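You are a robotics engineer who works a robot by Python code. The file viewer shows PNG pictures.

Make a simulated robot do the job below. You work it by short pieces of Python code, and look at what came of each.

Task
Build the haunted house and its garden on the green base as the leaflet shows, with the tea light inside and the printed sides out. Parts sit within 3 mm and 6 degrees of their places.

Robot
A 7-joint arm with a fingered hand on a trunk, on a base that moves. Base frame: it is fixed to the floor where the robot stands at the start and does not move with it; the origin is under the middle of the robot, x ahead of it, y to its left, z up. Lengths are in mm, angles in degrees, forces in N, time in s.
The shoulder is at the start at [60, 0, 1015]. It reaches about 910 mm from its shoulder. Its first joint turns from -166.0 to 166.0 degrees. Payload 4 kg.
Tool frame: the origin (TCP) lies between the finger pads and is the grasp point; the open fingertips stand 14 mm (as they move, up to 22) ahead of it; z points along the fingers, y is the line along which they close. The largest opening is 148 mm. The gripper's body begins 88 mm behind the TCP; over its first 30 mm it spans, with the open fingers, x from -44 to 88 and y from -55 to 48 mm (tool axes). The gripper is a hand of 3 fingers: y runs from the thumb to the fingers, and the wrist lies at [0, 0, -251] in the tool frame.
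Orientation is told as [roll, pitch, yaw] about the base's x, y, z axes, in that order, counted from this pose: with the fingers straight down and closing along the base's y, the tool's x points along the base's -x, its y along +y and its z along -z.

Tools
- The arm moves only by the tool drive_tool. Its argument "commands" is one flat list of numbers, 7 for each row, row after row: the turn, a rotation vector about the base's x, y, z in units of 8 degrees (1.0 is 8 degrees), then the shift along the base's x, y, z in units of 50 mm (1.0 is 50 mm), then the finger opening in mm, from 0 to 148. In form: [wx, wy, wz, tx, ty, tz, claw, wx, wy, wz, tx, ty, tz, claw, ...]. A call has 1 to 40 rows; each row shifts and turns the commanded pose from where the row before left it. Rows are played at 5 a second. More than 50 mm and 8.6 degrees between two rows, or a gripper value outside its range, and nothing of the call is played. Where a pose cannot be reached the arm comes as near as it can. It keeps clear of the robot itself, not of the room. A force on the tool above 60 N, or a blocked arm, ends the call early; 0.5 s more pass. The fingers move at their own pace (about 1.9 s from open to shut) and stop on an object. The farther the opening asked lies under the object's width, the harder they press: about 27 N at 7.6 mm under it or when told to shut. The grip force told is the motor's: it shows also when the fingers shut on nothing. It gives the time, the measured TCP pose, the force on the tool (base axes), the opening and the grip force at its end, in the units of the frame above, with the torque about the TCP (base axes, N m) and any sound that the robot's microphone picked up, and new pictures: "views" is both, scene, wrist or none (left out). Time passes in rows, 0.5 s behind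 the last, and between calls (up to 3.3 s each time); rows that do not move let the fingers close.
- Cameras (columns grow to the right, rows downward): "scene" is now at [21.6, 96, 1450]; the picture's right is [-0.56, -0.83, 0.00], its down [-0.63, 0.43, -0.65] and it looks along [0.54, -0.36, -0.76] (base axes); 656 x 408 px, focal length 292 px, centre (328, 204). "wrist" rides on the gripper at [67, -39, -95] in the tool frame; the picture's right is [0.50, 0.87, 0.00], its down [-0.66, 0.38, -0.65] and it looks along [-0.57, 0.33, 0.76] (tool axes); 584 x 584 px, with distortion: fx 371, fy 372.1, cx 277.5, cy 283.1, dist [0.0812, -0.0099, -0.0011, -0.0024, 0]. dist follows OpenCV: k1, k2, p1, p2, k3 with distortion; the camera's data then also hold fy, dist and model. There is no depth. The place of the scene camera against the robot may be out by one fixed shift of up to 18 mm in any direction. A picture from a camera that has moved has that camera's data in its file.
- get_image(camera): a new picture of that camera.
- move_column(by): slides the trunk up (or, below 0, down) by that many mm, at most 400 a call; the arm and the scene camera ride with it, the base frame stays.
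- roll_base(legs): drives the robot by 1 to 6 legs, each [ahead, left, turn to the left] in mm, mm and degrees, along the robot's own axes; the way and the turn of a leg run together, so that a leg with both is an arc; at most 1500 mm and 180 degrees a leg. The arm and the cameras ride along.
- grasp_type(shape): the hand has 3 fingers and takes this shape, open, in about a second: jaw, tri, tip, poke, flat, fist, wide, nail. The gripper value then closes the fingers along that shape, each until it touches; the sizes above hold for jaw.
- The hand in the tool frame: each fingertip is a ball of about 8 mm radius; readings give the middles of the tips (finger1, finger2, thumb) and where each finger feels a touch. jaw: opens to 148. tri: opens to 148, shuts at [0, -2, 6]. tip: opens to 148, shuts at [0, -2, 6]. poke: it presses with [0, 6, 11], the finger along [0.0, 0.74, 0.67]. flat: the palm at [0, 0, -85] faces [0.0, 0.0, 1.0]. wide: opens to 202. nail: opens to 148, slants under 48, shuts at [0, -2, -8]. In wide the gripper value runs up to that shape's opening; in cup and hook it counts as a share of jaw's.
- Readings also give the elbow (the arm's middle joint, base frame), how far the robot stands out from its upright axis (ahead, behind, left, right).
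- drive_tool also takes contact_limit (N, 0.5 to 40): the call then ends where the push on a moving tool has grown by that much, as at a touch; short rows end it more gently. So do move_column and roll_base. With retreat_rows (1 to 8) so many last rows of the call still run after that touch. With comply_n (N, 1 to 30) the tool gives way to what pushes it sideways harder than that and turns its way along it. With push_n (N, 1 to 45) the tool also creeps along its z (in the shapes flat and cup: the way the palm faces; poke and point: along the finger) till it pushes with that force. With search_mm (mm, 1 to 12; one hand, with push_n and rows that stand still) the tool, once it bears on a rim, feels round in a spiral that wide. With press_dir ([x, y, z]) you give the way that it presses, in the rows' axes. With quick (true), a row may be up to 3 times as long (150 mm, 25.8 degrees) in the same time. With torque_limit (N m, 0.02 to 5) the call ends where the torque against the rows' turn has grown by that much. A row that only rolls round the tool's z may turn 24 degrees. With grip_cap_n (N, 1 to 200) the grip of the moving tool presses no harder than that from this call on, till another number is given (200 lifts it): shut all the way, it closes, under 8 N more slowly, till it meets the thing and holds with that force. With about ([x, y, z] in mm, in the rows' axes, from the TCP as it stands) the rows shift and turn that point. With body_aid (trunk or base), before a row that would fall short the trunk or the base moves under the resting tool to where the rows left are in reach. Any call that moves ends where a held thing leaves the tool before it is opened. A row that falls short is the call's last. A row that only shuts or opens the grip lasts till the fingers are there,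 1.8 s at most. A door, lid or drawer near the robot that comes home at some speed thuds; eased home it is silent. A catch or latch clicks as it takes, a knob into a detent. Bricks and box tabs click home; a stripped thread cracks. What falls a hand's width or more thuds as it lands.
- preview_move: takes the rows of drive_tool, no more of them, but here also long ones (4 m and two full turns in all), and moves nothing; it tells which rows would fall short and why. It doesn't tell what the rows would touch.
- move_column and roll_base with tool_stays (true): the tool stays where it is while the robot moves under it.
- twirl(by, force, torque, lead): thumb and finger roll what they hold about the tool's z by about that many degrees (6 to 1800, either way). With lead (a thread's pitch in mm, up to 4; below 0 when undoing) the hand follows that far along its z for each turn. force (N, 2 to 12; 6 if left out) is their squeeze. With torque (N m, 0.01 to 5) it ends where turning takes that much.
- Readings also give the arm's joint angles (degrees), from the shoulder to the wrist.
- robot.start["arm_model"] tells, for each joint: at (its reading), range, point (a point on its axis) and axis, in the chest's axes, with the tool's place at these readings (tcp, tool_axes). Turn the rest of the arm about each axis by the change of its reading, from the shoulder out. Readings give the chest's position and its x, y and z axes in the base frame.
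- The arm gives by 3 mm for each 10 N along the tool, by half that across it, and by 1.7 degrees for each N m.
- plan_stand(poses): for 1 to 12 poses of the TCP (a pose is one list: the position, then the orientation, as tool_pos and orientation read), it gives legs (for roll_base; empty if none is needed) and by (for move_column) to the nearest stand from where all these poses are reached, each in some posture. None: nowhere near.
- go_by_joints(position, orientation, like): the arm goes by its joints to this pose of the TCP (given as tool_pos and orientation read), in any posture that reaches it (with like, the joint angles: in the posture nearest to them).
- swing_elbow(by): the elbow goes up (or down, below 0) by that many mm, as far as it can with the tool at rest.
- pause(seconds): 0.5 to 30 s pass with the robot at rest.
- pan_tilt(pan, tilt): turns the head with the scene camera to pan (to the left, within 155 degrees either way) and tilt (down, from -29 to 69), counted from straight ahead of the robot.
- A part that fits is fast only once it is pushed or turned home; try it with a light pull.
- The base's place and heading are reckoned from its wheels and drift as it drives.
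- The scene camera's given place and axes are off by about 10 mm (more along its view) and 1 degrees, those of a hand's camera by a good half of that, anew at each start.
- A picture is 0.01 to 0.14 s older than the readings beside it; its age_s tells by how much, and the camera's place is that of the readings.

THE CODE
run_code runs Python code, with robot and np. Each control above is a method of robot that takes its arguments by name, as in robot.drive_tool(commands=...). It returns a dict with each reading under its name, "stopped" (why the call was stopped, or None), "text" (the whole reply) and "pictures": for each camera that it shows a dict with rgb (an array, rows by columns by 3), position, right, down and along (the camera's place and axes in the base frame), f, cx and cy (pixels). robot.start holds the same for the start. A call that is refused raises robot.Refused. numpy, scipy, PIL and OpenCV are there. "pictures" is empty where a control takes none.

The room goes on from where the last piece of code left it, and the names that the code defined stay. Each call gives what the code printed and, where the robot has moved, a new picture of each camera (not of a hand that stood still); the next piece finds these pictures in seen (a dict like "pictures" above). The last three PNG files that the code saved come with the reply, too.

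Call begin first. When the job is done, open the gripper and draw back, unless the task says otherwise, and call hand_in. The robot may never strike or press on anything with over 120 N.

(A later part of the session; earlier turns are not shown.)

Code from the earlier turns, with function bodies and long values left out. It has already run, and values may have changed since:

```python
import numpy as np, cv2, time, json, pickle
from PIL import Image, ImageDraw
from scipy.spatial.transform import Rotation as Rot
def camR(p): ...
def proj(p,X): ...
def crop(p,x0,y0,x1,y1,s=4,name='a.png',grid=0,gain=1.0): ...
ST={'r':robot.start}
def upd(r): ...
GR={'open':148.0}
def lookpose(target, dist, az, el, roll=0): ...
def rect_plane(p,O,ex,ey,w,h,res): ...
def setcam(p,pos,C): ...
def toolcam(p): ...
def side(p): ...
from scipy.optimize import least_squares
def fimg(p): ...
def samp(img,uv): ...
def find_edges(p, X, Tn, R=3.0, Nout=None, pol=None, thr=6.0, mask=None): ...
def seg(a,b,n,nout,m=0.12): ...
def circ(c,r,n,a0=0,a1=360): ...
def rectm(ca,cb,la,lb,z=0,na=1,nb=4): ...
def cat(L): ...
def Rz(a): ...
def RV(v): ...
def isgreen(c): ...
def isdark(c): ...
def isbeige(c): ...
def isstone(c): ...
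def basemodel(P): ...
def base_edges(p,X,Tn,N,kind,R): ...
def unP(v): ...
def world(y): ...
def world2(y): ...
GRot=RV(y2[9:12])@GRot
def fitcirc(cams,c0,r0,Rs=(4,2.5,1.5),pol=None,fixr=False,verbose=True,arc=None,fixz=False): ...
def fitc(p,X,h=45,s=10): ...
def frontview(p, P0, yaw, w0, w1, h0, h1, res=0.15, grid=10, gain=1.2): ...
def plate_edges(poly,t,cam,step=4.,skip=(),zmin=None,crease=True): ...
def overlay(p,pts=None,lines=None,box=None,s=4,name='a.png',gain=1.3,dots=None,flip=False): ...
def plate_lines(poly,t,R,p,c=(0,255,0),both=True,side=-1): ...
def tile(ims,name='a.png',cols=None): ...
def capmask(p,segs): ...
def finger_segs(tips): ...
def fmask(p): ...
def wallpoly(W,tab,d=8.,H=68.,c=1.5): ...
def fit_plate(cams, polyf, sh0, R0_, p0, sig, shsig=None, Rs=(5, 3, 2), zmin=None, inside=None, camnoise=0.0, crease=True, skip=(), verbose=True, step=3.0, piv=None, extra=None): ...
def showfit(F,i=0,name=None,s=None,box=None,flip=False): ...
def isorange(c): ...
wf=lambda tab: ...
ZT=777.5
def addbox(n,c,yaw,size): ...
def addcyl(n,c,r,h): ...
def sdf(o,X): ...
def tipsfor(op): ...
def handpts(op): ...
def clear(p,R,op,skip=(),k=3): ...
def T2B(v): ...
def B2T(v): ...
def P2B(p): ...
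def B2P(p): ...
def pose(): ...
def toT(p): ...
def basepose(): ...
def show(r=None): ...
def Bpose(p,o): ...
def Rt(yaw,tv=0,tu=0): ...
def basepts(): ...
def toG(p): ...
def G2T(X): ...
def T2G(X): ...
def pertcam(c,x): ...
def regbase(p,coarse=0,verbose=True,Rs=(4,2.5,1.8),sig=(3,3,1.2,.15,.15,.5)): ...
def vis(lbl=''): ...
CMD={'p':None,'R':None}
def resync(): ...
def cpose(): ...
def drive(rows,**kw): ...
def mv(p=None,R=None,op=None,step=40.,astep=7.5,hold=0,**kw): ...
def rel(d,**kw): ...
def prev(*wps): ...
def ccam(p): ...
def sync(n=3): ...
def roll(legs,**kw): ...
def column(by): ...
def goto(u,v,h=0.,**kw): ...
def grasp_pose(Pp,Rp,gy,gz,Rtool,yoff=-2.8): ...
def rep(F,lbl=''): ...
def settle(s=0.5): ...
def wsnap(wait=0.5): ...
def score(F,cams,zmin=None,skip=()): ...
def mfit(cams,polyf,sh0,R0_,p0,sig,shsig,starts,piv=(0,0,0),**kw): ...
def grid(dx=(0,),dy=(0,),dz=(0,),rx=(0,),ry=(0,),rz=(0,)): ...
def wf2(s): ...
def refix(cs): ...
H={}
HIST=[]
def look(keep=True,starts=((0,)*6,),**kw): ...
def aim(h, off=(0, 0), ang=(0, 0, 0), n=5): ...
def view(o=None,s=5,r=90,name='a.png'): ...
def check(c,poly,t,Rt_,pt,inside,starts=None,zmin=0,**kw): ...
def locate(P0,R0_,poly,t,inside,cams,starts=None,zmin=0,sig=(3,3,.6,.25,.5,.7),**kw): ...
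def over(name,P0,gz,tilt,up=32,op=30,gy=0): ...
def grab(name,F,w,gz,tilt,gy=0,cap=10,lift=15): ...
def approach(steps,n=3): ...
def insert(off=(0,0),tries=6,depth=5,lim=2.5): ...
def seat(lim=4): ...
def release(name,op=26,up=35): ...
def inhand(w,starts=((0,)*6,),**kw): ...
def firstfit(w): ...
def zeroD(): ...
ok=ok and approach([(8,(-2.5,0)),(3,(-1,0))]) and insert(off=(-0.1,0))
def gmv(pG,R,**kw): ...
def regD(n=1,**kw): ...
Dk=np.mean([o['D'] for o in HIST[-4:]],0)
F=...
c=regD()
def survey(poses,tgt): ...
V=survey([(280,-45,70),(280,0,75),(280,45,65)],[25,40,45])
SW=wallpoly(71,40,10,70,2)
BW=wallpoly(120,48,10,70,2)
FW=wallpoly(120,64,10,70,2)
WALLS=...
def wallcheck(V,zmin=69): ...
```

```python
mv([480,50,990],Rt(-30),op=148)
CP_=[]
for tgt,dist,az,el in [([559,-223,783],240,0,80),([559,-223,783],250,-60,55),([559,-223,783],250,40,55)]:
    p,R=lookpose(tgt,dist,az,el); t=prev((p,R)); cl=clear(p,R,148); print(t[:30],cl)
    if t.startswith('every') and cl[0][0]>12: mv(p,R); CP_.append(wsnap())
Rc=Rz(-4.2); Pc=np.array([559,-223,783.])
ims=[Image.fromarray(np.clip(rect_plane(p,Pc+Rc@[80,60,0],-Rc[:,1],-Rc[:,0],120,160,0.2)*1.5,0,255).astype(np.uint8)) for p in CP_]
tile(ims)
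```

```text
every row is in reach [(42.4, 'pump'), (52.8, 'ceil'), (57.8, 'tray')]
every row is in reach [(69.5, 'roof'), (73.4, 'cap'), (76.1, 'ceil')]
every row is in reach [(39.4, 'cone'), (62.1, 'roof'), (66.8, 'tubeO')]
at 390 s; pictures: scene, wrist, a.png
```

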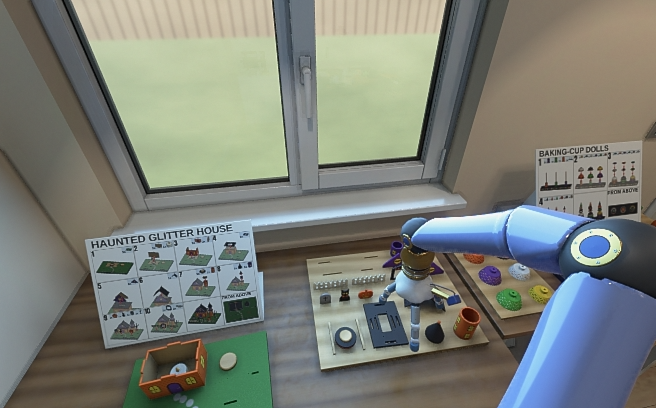

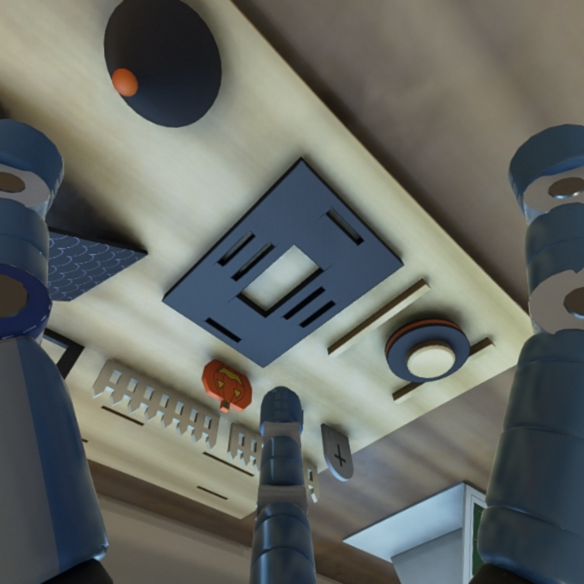

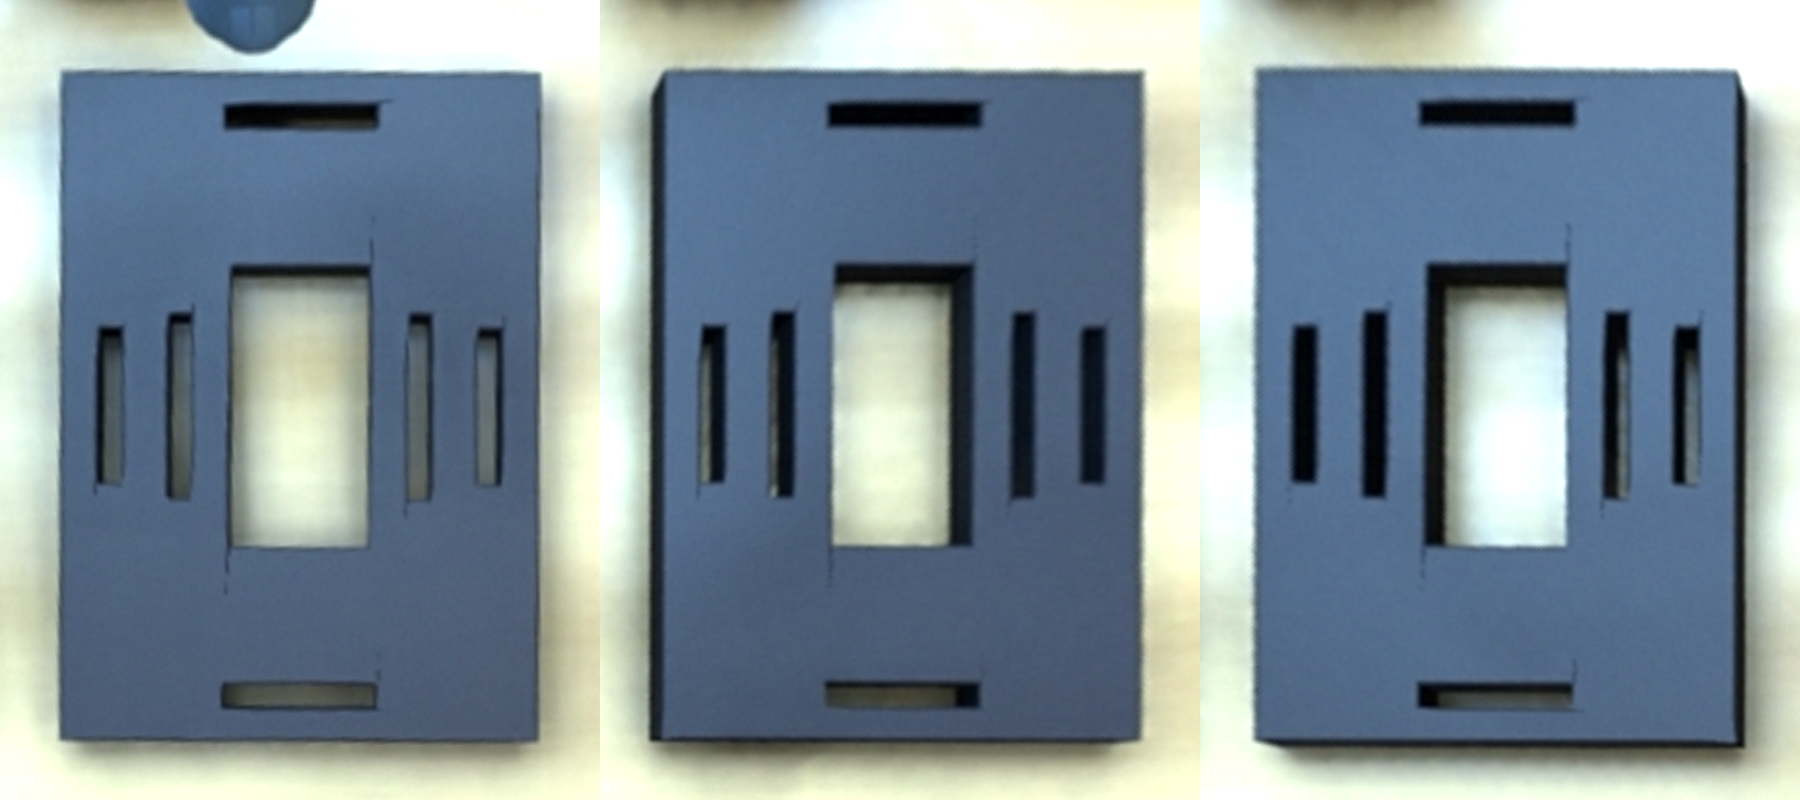

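```python
h16=r'''
def isblue(c): return (c[...,2]>c[...,0]*1.15)&(c[...,2]>c[...,1]*1.03)&(c[...,2]>35)
def ceilmodel(s=None):
    # top face at z=0; x short (house depth), y long; normals point away from the plate's material
    s=CS if s is None else s
    L=rectm(0,0,s[0],s[1],0,20,28); k=[0]*96
    for ca,cb,la,lb,na,nb,kk in [(0,58,s[3],s[2],8,1,1),(0,-58,s[3],s[2],8,1,1),(38,0,s[2],s[3],1,8,1),(-38,0,s[2],s[3],1,8,1),(s[8],0,s[4],s[5],1,9,2),(-s[8],0,s[4],s[5],1,9,2),(0,0,s[6],s[7],7,12,3)]:
        e=rectm(ca,cb,la,lb,0,na,nb); L+=[(a,b,-c) for a,b,c in e]; k+=[kk]*(2*na+2*nb)
    return cat(L)+[np.array(k)]
def fit_model(cams,modelf,sh0,R0_,p0,sig,shsig=1.,Rs=(5,3,2),test=None,camnoise=0.,maskf=None,verbose=True):
    sh0=np.array(sh0,float); ns=len(sh0); nc=len(cams); x=np.r_[np.zeros(6),sh0,np.zeros(3*nc if camnoise else 0)]; sig=np.array(sig,float)
    ps=lambda x:(R0_@RV(x[3:6]),p0+R0_@x[:3])
    cm=lambda x,i: setcam(cams[i],cams[i]['position']+x[6+ns+3*i:9+ns+3*i],camR(cams[i])) if camnoise else cams[i]
    for Rr in Rs:
        R,p=ps(x); X,Tn,N,kd=modelf(x[6:6+ns]); E=[]
        for i,c in enumerate(cams):
            fimg(c); m=fmask(c) if c['cam']=='wrist' else None
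            if maskf: m=m|maskf(c)
            uv,n,ok,ci,co=find_edges(cm(x,i),X@R.T+p,Tn@R.T,Rr,N@R.T,None,2.5,m)
            if test: ok&=test(ci,co,kd)
            E.append((uv[ok],n[ok],ok))
        def res(x):
            R,p=ps(x); Xw=modelf(x[6:6+ns])[0] if ns else X
            r=np.concatenate([((proj(cm(x,i),Xw[ok]@R.T+p)-uv)*n).sum(1)/0.35 for i,(uv,n,ok) in enumerate(E)])
            return np.concatenate([np.sign(r)*np.sqrt(np.log1p(r*r)),x[:6]/sig,(x[6:6+ns]-sh0)/shsig,x[6+ns:]/(camnoise or 1)])
        s=least_squares(res,x,max_nfev=40); x=s.x
    R,p=ps(x); ne=sum(len(e[0]) for e in E); sd=np.sqrt(np.diag(np.linalg.inv(s.jac.T@s.jac+1e-9*np.eye(len(x))))); sc=np.exp(-0.5*np.expm1(s.fun[:ne]**2)*.49).sum()
    if verbose: print('p',p,'rot',Rot.from_matrix(R).as_euler('xyz',degrees=True),'sd',sd[:6],'shape',x[6:6+ns],'n',[len(e[0]) for e in E],'score %d'%sc)
    return dict(R=R,p=p,sh=x[6:6+ns],E=E,cams=[cm(x,i) for i in range(nc)],score=sc,sd=sd,X=modelf(x[6:6+ns])[0]@R.T+p)
def mmodel(cams,modelf,sh0,R0_,p0,sig,starts,**kw):
    out=[]
    for st in starts:
        st=np.array(st,float)
        try: out.append(fit_model(cams,modelf,sh0,R0_@RV(st[3:]),np.array(p0,float)+R0_@st[:3],sig,verbose=False,**kw))
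        except Exception as e: pass
    out.sort(key=lambda F:-F['score']); F=out[0]
    print('p',F['p'],'rot',Rot.from_matrix(F['R']).as_euler('xyz',degrees=True),'sd',F['sd'][:6],'shape',F['sh'],'n',[len(e[0]) for e in F['E']],'scores',[int(f['score']) for f in out[:5]]); return F
def showmodel(F,i=0,name='a.png',s=None,box=None,gain=1.5):
    uv=proj(F['cams'][i],F['X'])
    if box is None: box=[int(max(0,uv[:,0].min()-15)),int(max(0,uv[:,1].min()-15)),int(min(584,uv[:,0].max()+15)),int(min(584,uv[:,1].max()+15))]
    return overlay(F['cams'][i],lines=[],dots=[(uv,(255,0,0)),(F['E'][i][0],(255,255,0))],box=box,s=s,name=name,gain=gain)
def ceiltest(ci,co,kd): return isblue(ci)&(~isblue(co)|(co.sum(1)<0.75*ci.sum(1)))
'''
open('h16.py','w').write(h16); exec(h16)
CS=np.array([96,134,5,31,4.6,37,28,56,24.])
FC=fit_model(CP_,ceilmodel,CS,Rz(-4.2+90),np.array([558,-223,783.]),[3,3,2,.3,.3,1],1.,test=ceiltest,camnoise=.5)
showmodel(FC,1)
```

```text
p [ 557.79 -222.94  783.56] rot [-0.03  0.04 85.59] sd [0.29 0.29 0.31 0.06 0.06 0.03] shape [ 95.75 133.64   5.03  31.19   4.96  37.32  27.97  56.32  24.12] n [216, 246, 229] score 599
at 390 s; pictures: a.png
```

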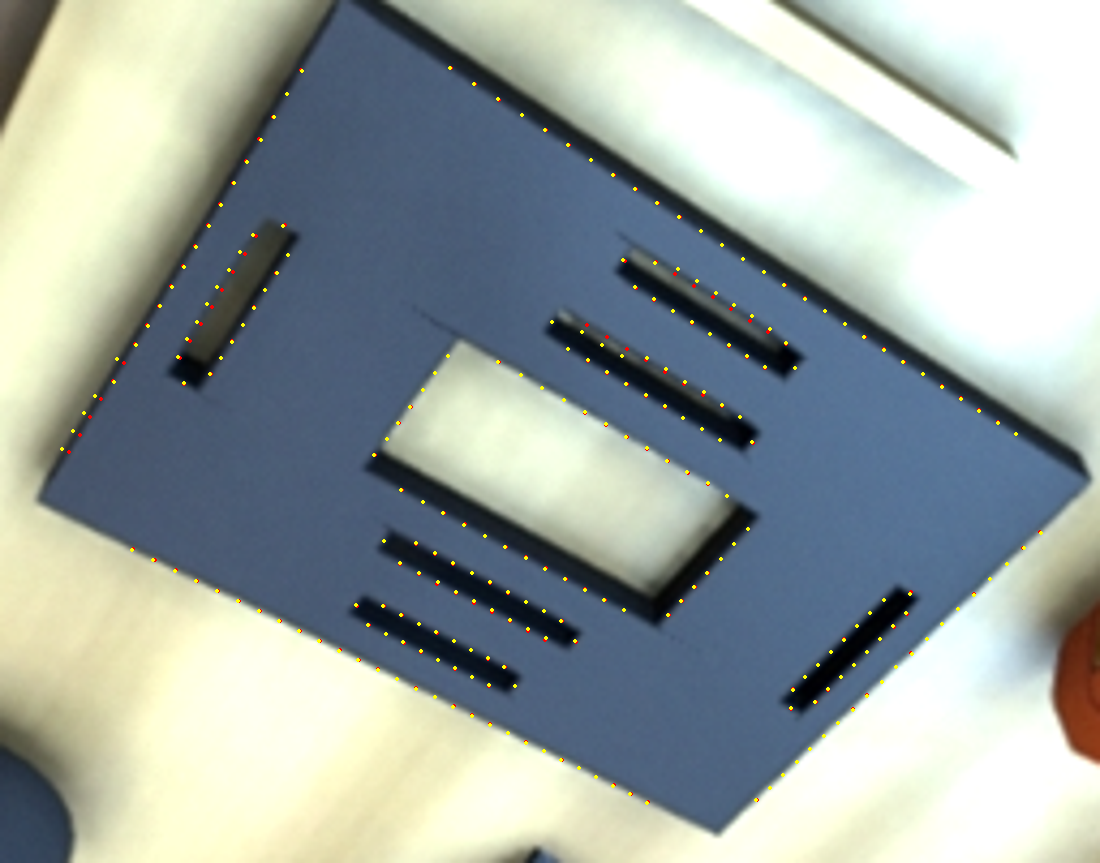

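```python
CS=np.array([95.9,133.8,5.05,31.2,5.0,37.3,28,56.2,24.05])
addbox('ceil',[557.8,-222.9,ZT],-4.4,[134,96,6.2])
Rg=Rt(-4.41); pg=np.r_[FC['p'][:2],ZT+14.5]-Rg@[0,-18.7,0]; print(pg,clear(pg,Rg,148,['tray'],5))
mv(pg+[0,0,90],Rg,op=148); mv(pg+[0,0,25],step=15); w=wsnap()
F=fit_model([w],lambda s:ceilmodel(),[],FC['R'],FC['p'],[3,3,1,.2,.2,1],test=ceiltest); Dw=w['tp']-w['cp']; print(Dw)
pg=np.r_[(F['p']-Dw*0.7)[:2],ZT+14.5]-Rg@[0,-18.7,0]
mv(pg+[0,0,12],step=5); r=rel([0,0,-16],step=1,contact_limit=2); show(); w=wsnap()
F=fit_model([toolcam(w)],lambda s:ceilmodel(),[],w['tR'].T@F['R'],w['tR'].T@(F['p']-w['tp']),[3,3,2,.5,.5,1],test=ceiltest); print(ST['r']['fingertips']); showmodel(F,0,box=[0,0,584,584],s=2)
```

```text
[ 559.23 -204.29  792.  ] [(3.5, 'rail2'), (4.5, 'ceil'), (11.0, 'pump'), (21.2, 'cat'), (33.2, 'cap')]
p [ 557.91 -222.58  784.33] rot [ 0.18 -0.18 85.56] sd [0.02 0.02 0.05 0.05 0.09 0.03] shape [] n [210] score 159
[-1.77  0.75  0.77]
t 397.9 pos [ 560.81 -204.14  787.8 ] ori [ 0.    0.4  -4.69] F [ 0.18 -0.68  0.4 ] Tq [ 0.01 -0.04  0.  ] open 148.2 grip 0.1 stop None q [44.8, 53.4, 44.2, 105.9, -53.2, 44.5, -56.2] ('touch', [None, [-71.6, 41.2, 12.7], None])
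p [  1.32 -18.29   5.28] rot [179.84   0.25  89.74] sd [0.02 0.02 0.04 0.04 0.08 0.03] shape [] n [207] score 153
[[71.3, 40.6, 5.7], [-71.3, 41.3, 5.6], [-0.4, -83.1, 5.9]]
at 398 s; pictures: scene, wrist, a.png
```

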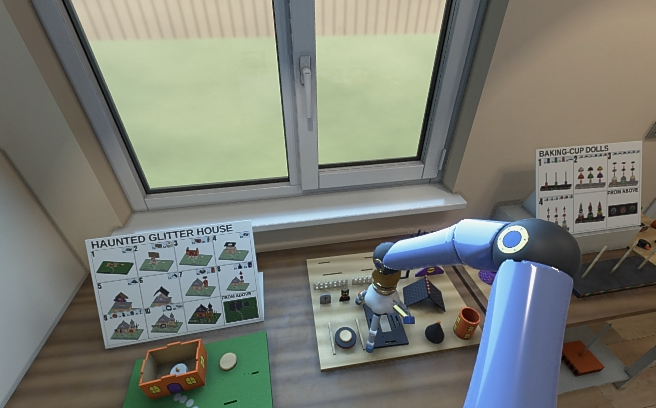

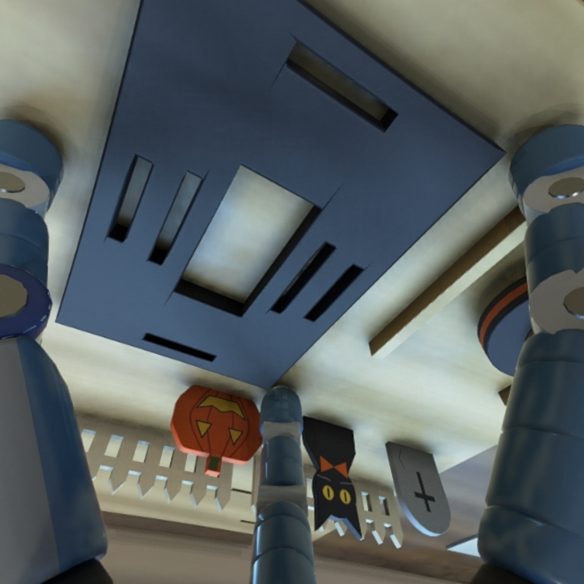

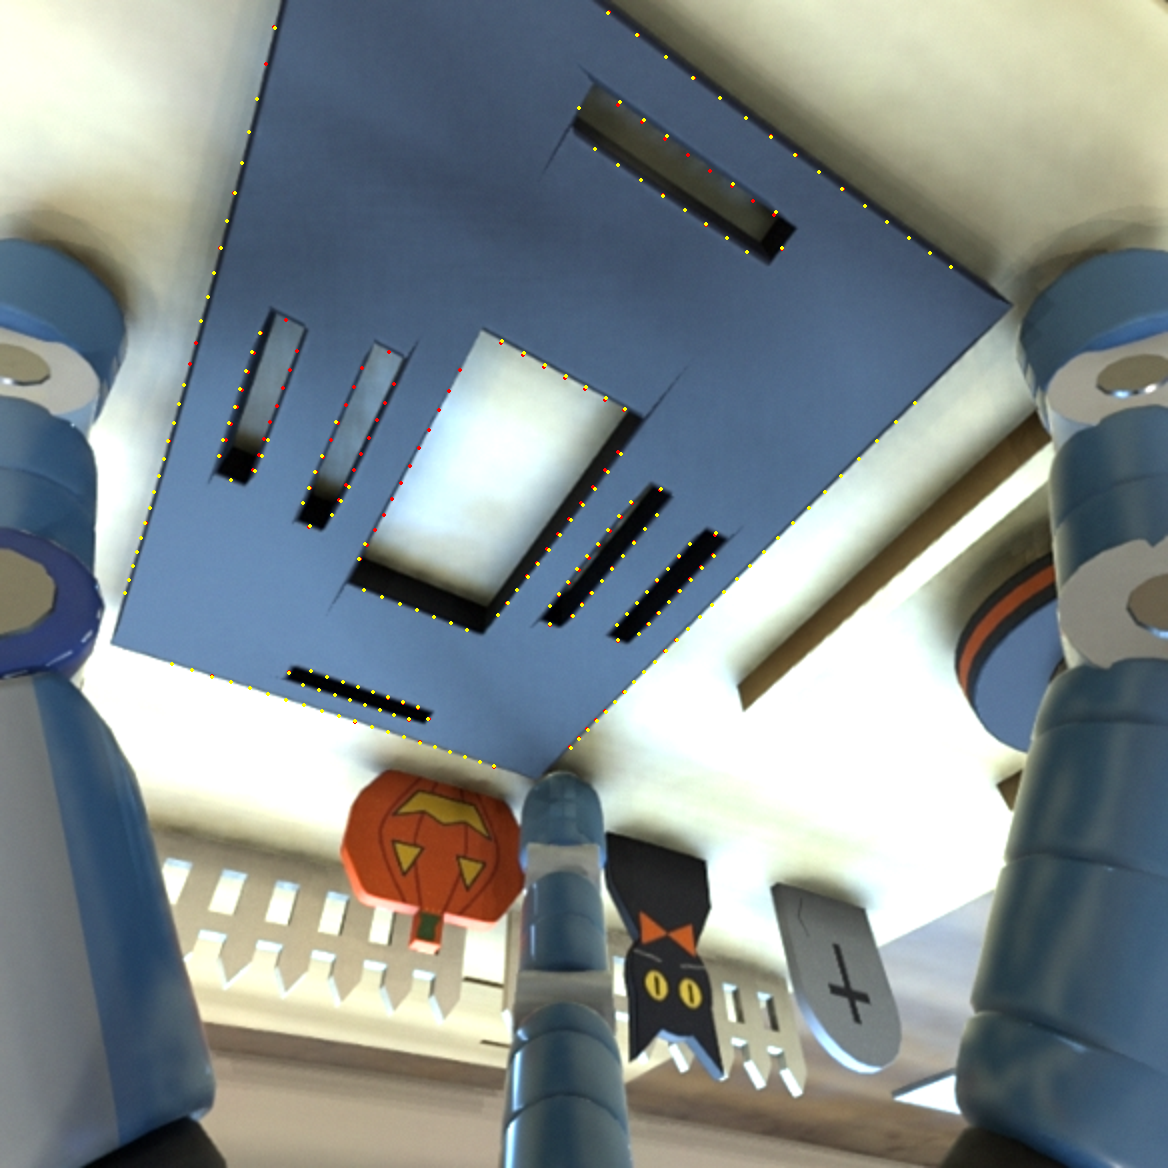

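```python
def ceilhand(w,F0,sig=(2,2,1,1,1,1),starts=grid(),**kw):
    return mmodel([toolcam(w)],lambda s:ceilmodel(),[],F0['R'],F0['p'],sig,starts,test=ceiltest,**kw)
HC=F
rel(Rg@[1.2,0,-0.2]); r=rel([0,0,0],op=110,hold=4,grip_cap_n=10); show(); print(r['fingertips']); w=wsnap(); HC=ceilhand(w,HC,starts=grid(dx=(-1.5,0,1.5),dy=(-1.5,0,1.5)))
r=rel([0,0,10],step=2,hold=2); show(); w=wsnap(); HC=ceilhand(w,HC,starts=grid(dz=(-2,0))); print(w['F']); showmodel(HC,0,box=[0,0,584,584],s=2)
```

```text
t 400.7 pos [ 558.25 -203.48  791.7 ] ori [ 0.1   0.3  -4.69] F [0.12 0.27 1.55] Tq [0.06 0.   0.01] open 115.9 grip 4.8 stop None q [45.1, 53.0, 44.4, 106.4, -53.1, 44.3, -56.2] ('touch', [[53.2, 29.3, 10.5], [-52.6, 28.2, 10.7], [-0.1, -67.3, 8.4]])
[[51.7, 34.2, 7.2], [-50.7, 34.0, 6.8], [-0.9, -73.8, 5.0]]
p [ -0.51 -19.53   7.47] rot [179.57  -0.07  90.18] sd [0.02 0.02 0.05 0.04 0.08 0.04] shape [] n [194] scores [149, 149, 148, 135, 134]
STOPPED stopped in row 7: the held thing left the tool; the commanded pose is now the measured one
t 403.3 pos [ 559.43 -203.96  799.9 ] ori [ 0.    0.4  -4.69] F [-0.04 -0.35 -0.17] Tq [-0.   -0.02 -0.01] open 107.2 grip 0.0 stop stopped in row 7: the held thing left the tool; the commanded pose is now the measured one q [45.6, 52.1, 45.2, 106.4, -52.1, 45.3, -56.9]
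p [ -0.43 -21.44  11.5 ] rot [174.51  -0.19  91.14] sd [0.04 0.02 0.08 0.09 0.23 0.06] shape [] n [67] scores [46, 32]
[-0.23  0.12  0.18]
at 404 s; pictures: scene, wrist, a.png
```

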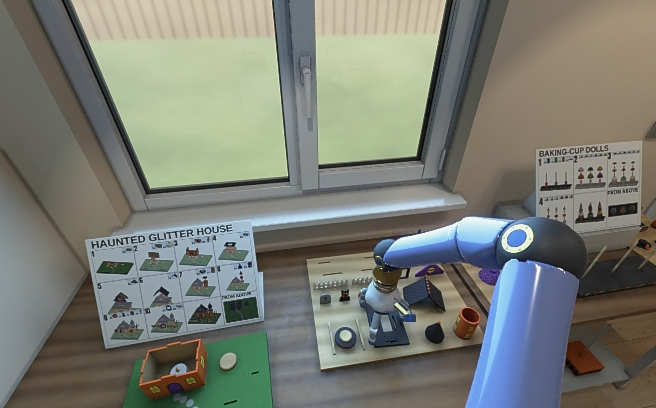

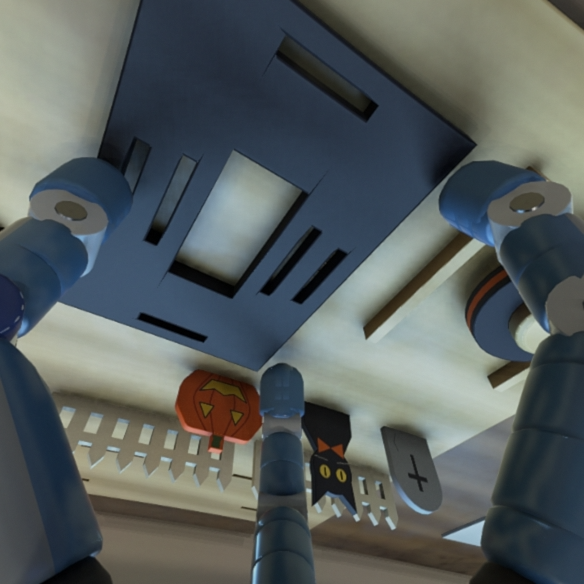

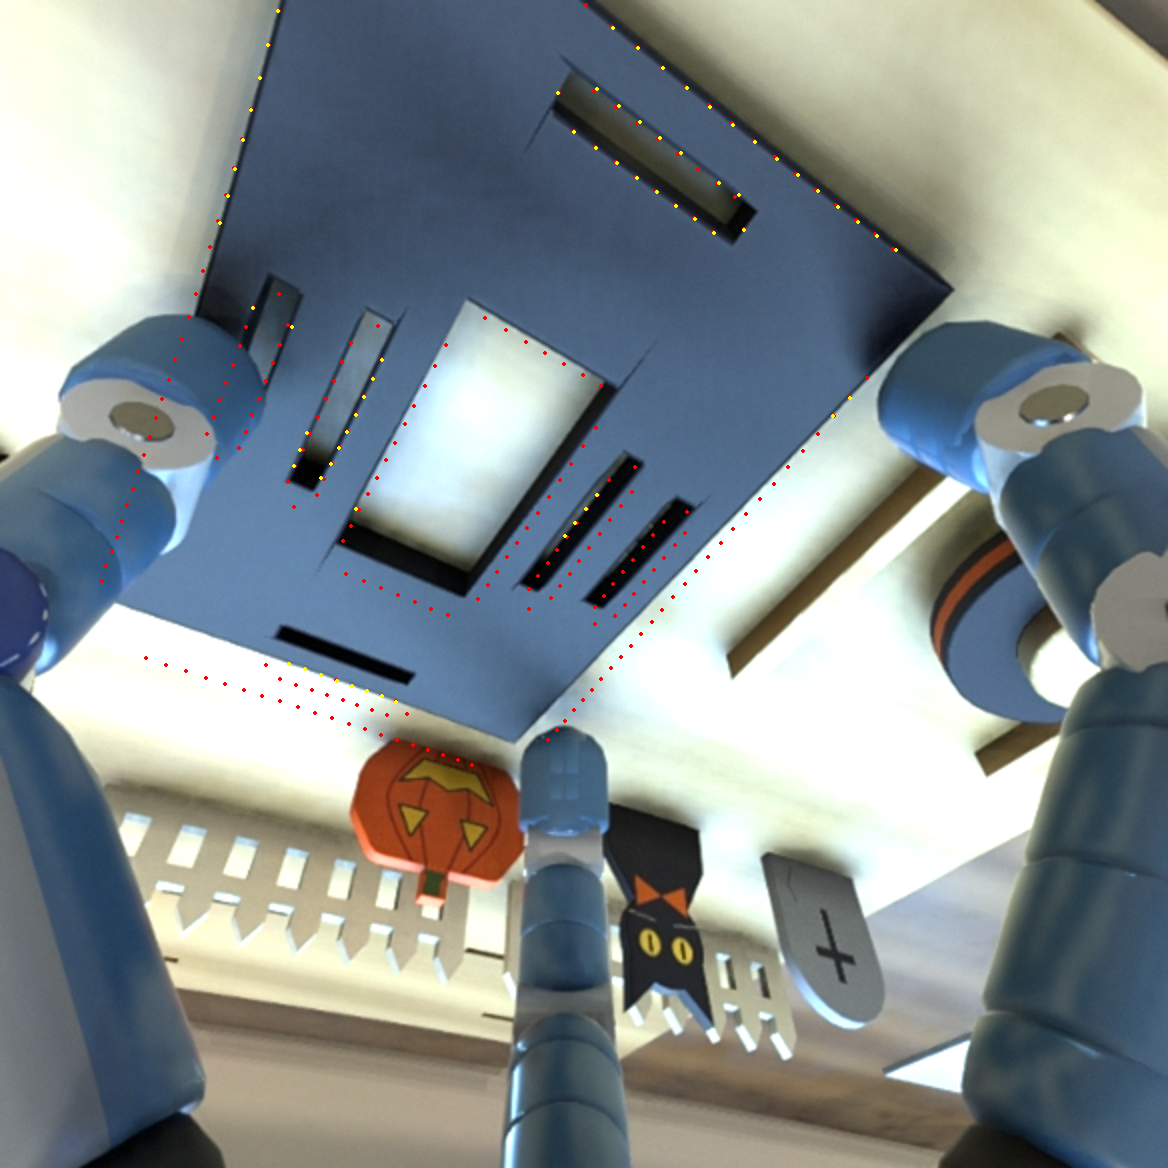

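```python
rel([0,0,40],op=60,step=10); w=wsnap()
FC=mmodel([w],lambda s:ceilmodel(),[],FC['R'],FC['p'],[3,3,1,.2,.2,1],grid(dx=(-2,0,2),dy=(-2,0,2)),test=ceiltest); Dw=w['tp']-w['cp']; print(Dw)
re=6.3
def eq(x):
    c=x[:2];th=np.radians(x[2]);r=x[3]; f=lambda a:c+r*np.array([np.cos(th+np.radians(a)),np.sin(th+np.radians(a))])
    return [f(180)[0]+14-re,f(180)[1]-28.1+re,f(60)[0]+48+re,f(-60)[1]-66.9-re]
gs=least_squares(eq,[-28,42,135,29]).x; print(gs)
cyaw=Rot.from_matrix(FC['R']).as_euler('xyz',degrees=True)[2]
yaw=cyaw+gs[2]-90-120; Rg=Rt(yaw); pg=FC['p']+Rz(cyaw)@[gs[0],gs[1],0]; pg[2]=ZT+12.7
print(yaw,pg,clear(pg,Rg,2*gs[3]-16+10,['tray','ceil'],4)); print((tipsfor(2*gs[3]-16+10)@Rg.T+pg-FC['p'])@Rz(cyaw))
```

```text
p [ 558.32 -226.74  783.22] rot [ 0.23 -0.14 84.12] sd [0.03 0.03 0.07 0.06 0.12 0.04] shape [] n [177] scores [136, 136, 136, 58, 58]
[-0.71 -1.16 -1.51]
[-24.62  46.3  124.64  29.77]
-1.2391394479239466 [ 509.74 -246.49  790.2 ] [(3.6, 'cone'), (68.0, 'roof'), (70.3, 'rail2'), (79.4, 'pump')]
[[ -9.73  77.72   0.98]
 [ -4.86  17.69   0.98]
 [-59.28  43.48   0.98]]
at 406 s; pictures: scene, wrist
```

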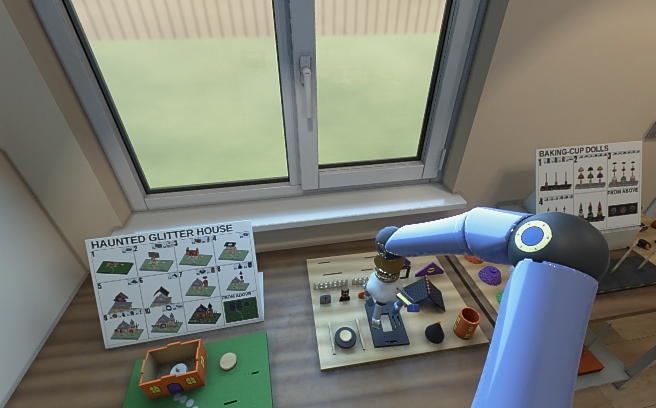

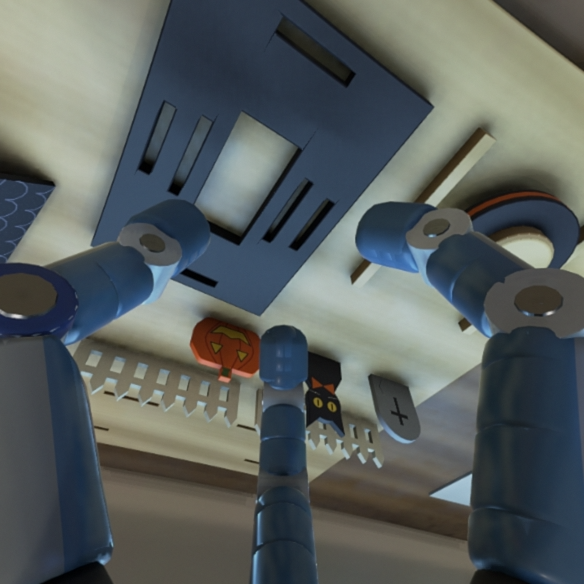

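```python
pg[:2]-=Dw[:2]*0.7
mv(pg+[0,0,25],Rg,op=57,step=15); w=wsnap()
F=mmodel([w],lambda s:ceilmodel(),[],FC['R'],FC['p'],[3,3,1,.2,.2,1],grid(),test=ceiltest); Dw=w['tp']-w['cp']
cyaw=Rot.from_matrix(F['R']).as_euler('xyz',degrees=True)[2]; pg=F['p']-Dw+Rz(cyaw)@[gs[0],gs[1],0]; pg[2]=ZT+12.7; print(Dw,pg,cyaw)
mv(pg+[0,0,9],step=5); r=rel([0,0,-14],step=1,contact_limit=3); show(); w=wsnap()
HC=dict(R=w['tR'].T@F['R'],p=w['tR'].T@(F['p']-w['tp'])); HC=ceilhand(w,HC,starts=grid(dz=(-1.5,0,1.5))); print((np.array(ST['r']['fingertips'])-HC['p'])@HC['R'])
showmodel(HC,0,box=[0,0,584,584],s=2)
```

```text
p [ 557.75 -226.55  782.75] rot [-0.14 -0.07 84.09] sd [0.06 0.09 0.12 0.06 0.09 0.05] shape [] n [178] scores [156]
[-1.25 -2.08 -0.4 ] [ 510.41 -244.2   790.2 ] 84.09428415623157
t 411.3 pos [ 509.37 -245.18  790.5 ] ori [ 0.1   0.3  -1.59] F [0.27 0.65 1.2 ] Tq [-0.01 -0.03  0.  ] open 55.4 grip 0.1 stop stopped in row 11: the force on the tool changed by as much as was asked; the commanded pose now lies on the row's line, as far along as the tool got q [53.8, 49.2, 44.2, 114.8, -55.1, 40.0, -62.2] ('touch', [[32.1, 16.6, 14.6], None, None])
p [-47.32  20.22   7.07] rot [179.68   0.13  94.48] sd [0.05 0.09 0.09 0.05 0.08 0.04] shape [] n [197] scores [162, 162, 162]
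[[ -8.04  79.33   2.43]
 [ -2.09  16.2    1.26]
 [-60.34  42.73   1.64]]
at 412 s; pictures: scene, wrist, a.png
```

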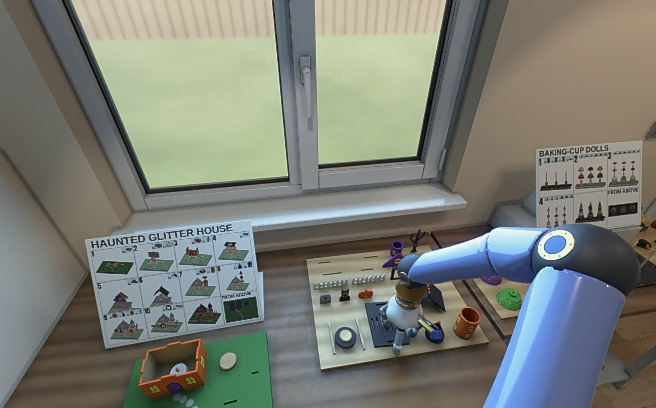

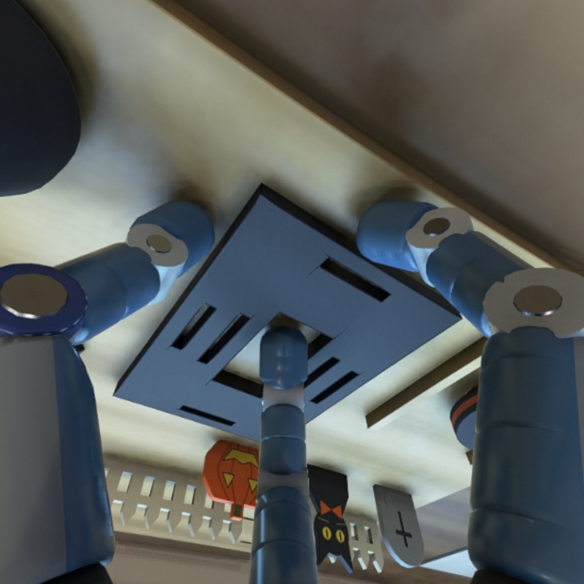

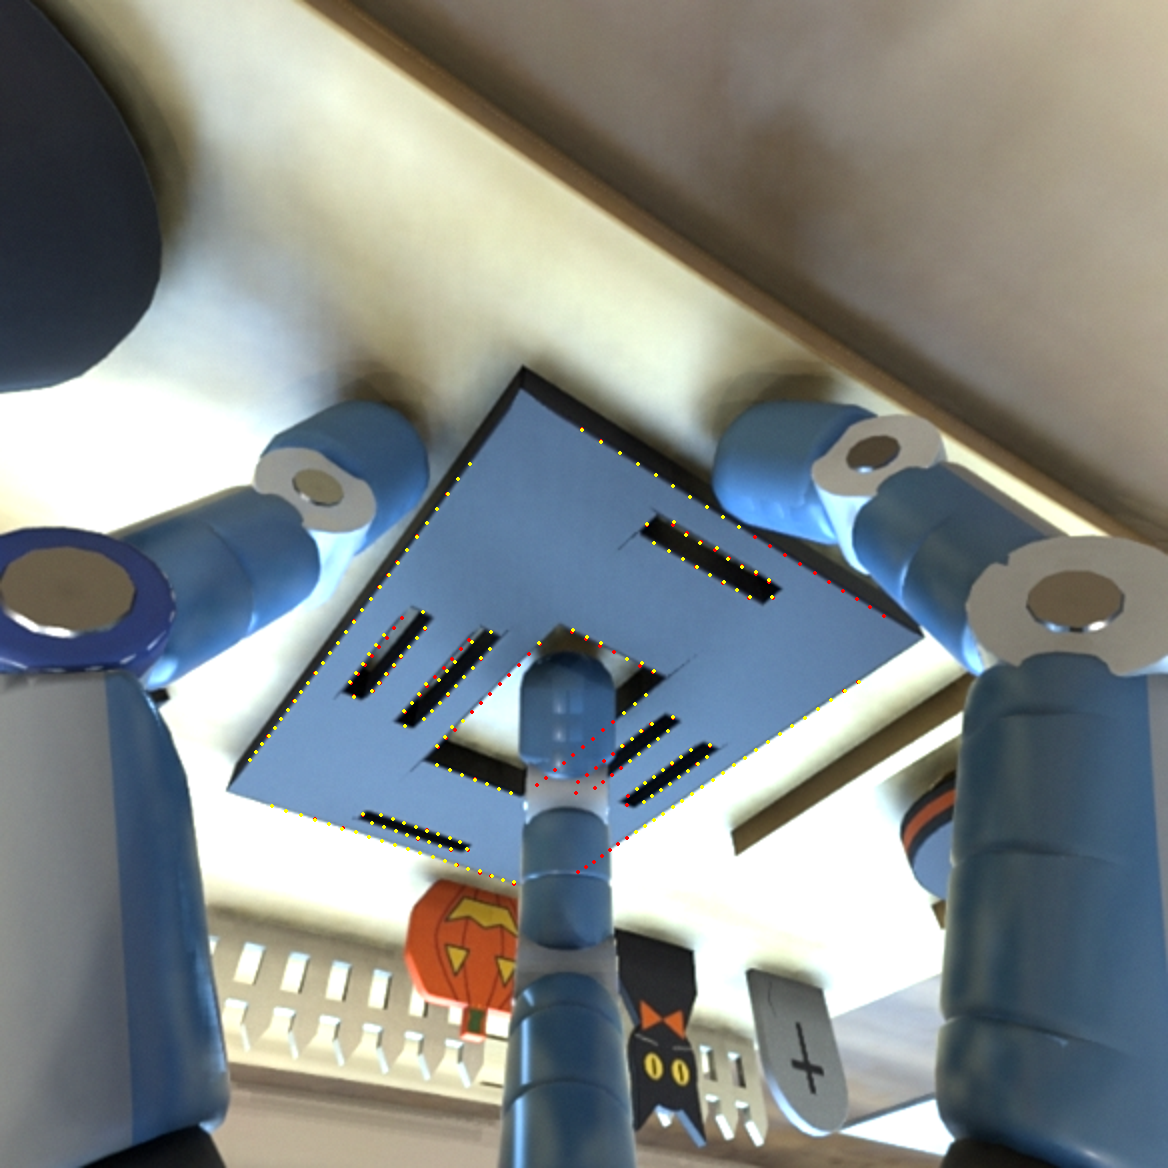

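```python
r=rel([0,0,0],hold=3,push_n=5); show()
r=rel([0,0,0],op=25,hold=4,push_n=5,grip_cap_n=10); show(); w=wsnap()
HC=ceilhand(w,HC,starts=grid(dx=(-1.5,0,1.5),dy=(-1.5,0,1.5),dz=(0,1))); print((np.array(ST['r']['fingertips'])-HC['p'])@HC['R'])
r=rel([0,0,6],step=1.5,hold=1); show(); w=wsnap()
HC=ceilhand(w,HC,starts=grid(dz=(-4,-2,0),rx=(0,2,-2))); print((np.array(ST['r']['fingertips'])-HC['p'])@HC['R'],w['F'])
showmodel(HC,0,box=[60,100,520,500],s=2.5)
```

```text
t 412.9 pos [ 510.14 -245.73  789.7 ] ori [-0.1  -0.2  -1.39] F [-0.32  0.22  4.16] Tq [-0.1  -0.05  0.01] open 56.8 grip 0.1 stop None q [53.6, 49.1, 43.9, 114.9, -55.5, 39.7, -61.9] ('touch', [None, [-31.3, 17.9, 15.1], [0.2, -39.7, 14.6]])
t 414.2 pos [ 510.34 -245.43  790.3 ] ori [ 0.   -0.3  -1.39] F [0.07 1.18 5.26] Tq [ 0.03 -0.03  0.03] open 40.9 grip 9.6 stop None q [53.9, 49.1, 44.0, 115.0, -55.4, 39.5, -62.1] ('touch', [[19.7, 12.7, 7.1], [-23.4, 13.5, 7.9], [-0.8, -21.0, 7.4]])
p [-50.32  20.08   6.56] rot [-179.85    0.03   99.9 ] sd [0.08 0.12 0.12 0.06 0.08 0.07] shape [] n [153] scores [133, 133, 133, 133, 133]
[[-18.92  73.06   1.48]
 [ -9.07  23.62   0.51]
 [-53.83  40.98   0.29]]
t 416.0 pos [ 510.27 -245.78  794.6 ] ori [ 0.   -0.1  -1.39] F [ 0.59  0.14 -0.6 ] Tq [-0.04  0.01 -0.02] open 39.1 grip 10.6 stop None q [54.1, 48.6, 44.5, 115.1, -54.8, 40.0, -62.4] ('touch', [[18.8, 13.6, 13.6], [-23.0, 11.7, 13.8], [-2.4, -22.3, 12.2]])
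p [-50.8   17.43  10.56] rot [-179.98    0.09  101.43] sd [0.11 0.13 0.14 0.07 0.09 0.09] shape [] n [127] scores [114, 114, 114, 114, 43]
[[-20.    70.54   6.56]
 [-10.9   25.04   5.56]
 [-48.4   41.94   6.02]] [-0.06 -0.08  0.06]
at 417 s; pictures: scene, wrist, a.png
```

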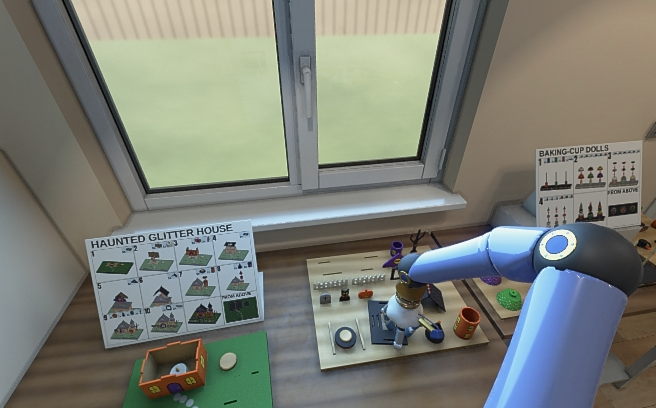

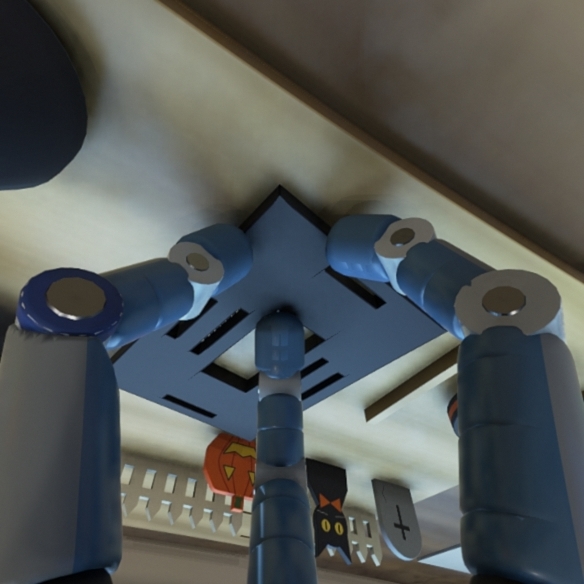

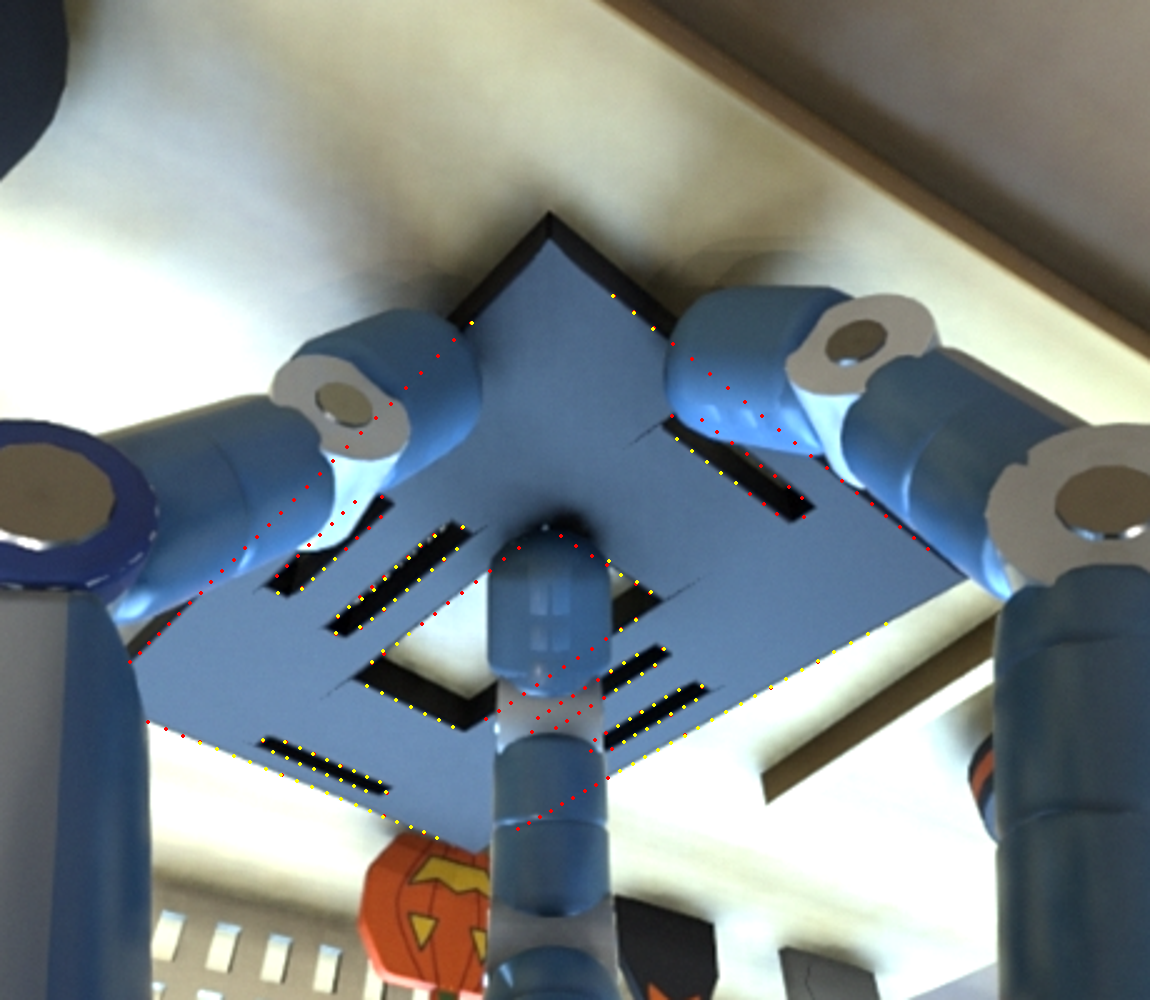

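```python
rel([0,0,0],op=57,hold=2); rel([0,0,45],step=10); w=wsnap()
FC=mmodel([w],lambda s:ceilmodel(),[],w['tR']@HC['R'],w['tp']+w['tR']@(HC['p']+[0,0,45]),[3,3,1,.2,.2,1],grid(dx=(-2,0,2),dy=(-2,0,2)),test=ceiltest); Dw=w['tp']-w['cp']; print(Dw)
upd(robot.grasp_type(shape='nail')); NP={}
for op in (60,54,48,40):
    r=rel([0,0,0],op=op,hold=4); print(op,r['opening'],r['fingertips']); NP[op]=wsnap()
Image.fromarray(np.hstack([side(NP[o]) for o in (54,48,40)])).save('a.png'); crop(NP[48],100,170,470,420,4,'b.png',gain=1.4)
```

```text
p [ 560.98 -229.07  782.05] rot [-0.12 -0.05 77.13] sd [0.08 0.09 0.15 0.08 0.1  0.06] shape [] n [171] scores [152, 152, 152, 152, 152]
[-0.71  1.7  -2.62]
60 60.2 [[33.5, 19.3, -1.4], [-31.6, 18.7, -1.3], [-0.4, -38.0, -0.5]]
54 53.7 [[30.1, 17.1, -4.6], [-30.9, 17.8, -4.5], [0.4, -34.9, -5.3]]
48 48.5 [[27.8, 15.5, -7.9], [-26.7, 15.3, -8.4], [0.4, -32.1, -8.6]]
40 39.8 [[24.6, 13.9, -9.1], [-23.8, 14.3, -9.1], [0.4, -27.9, -8.2]]
at 431 s; pictures: scene, wrist, a.png, b.png
```

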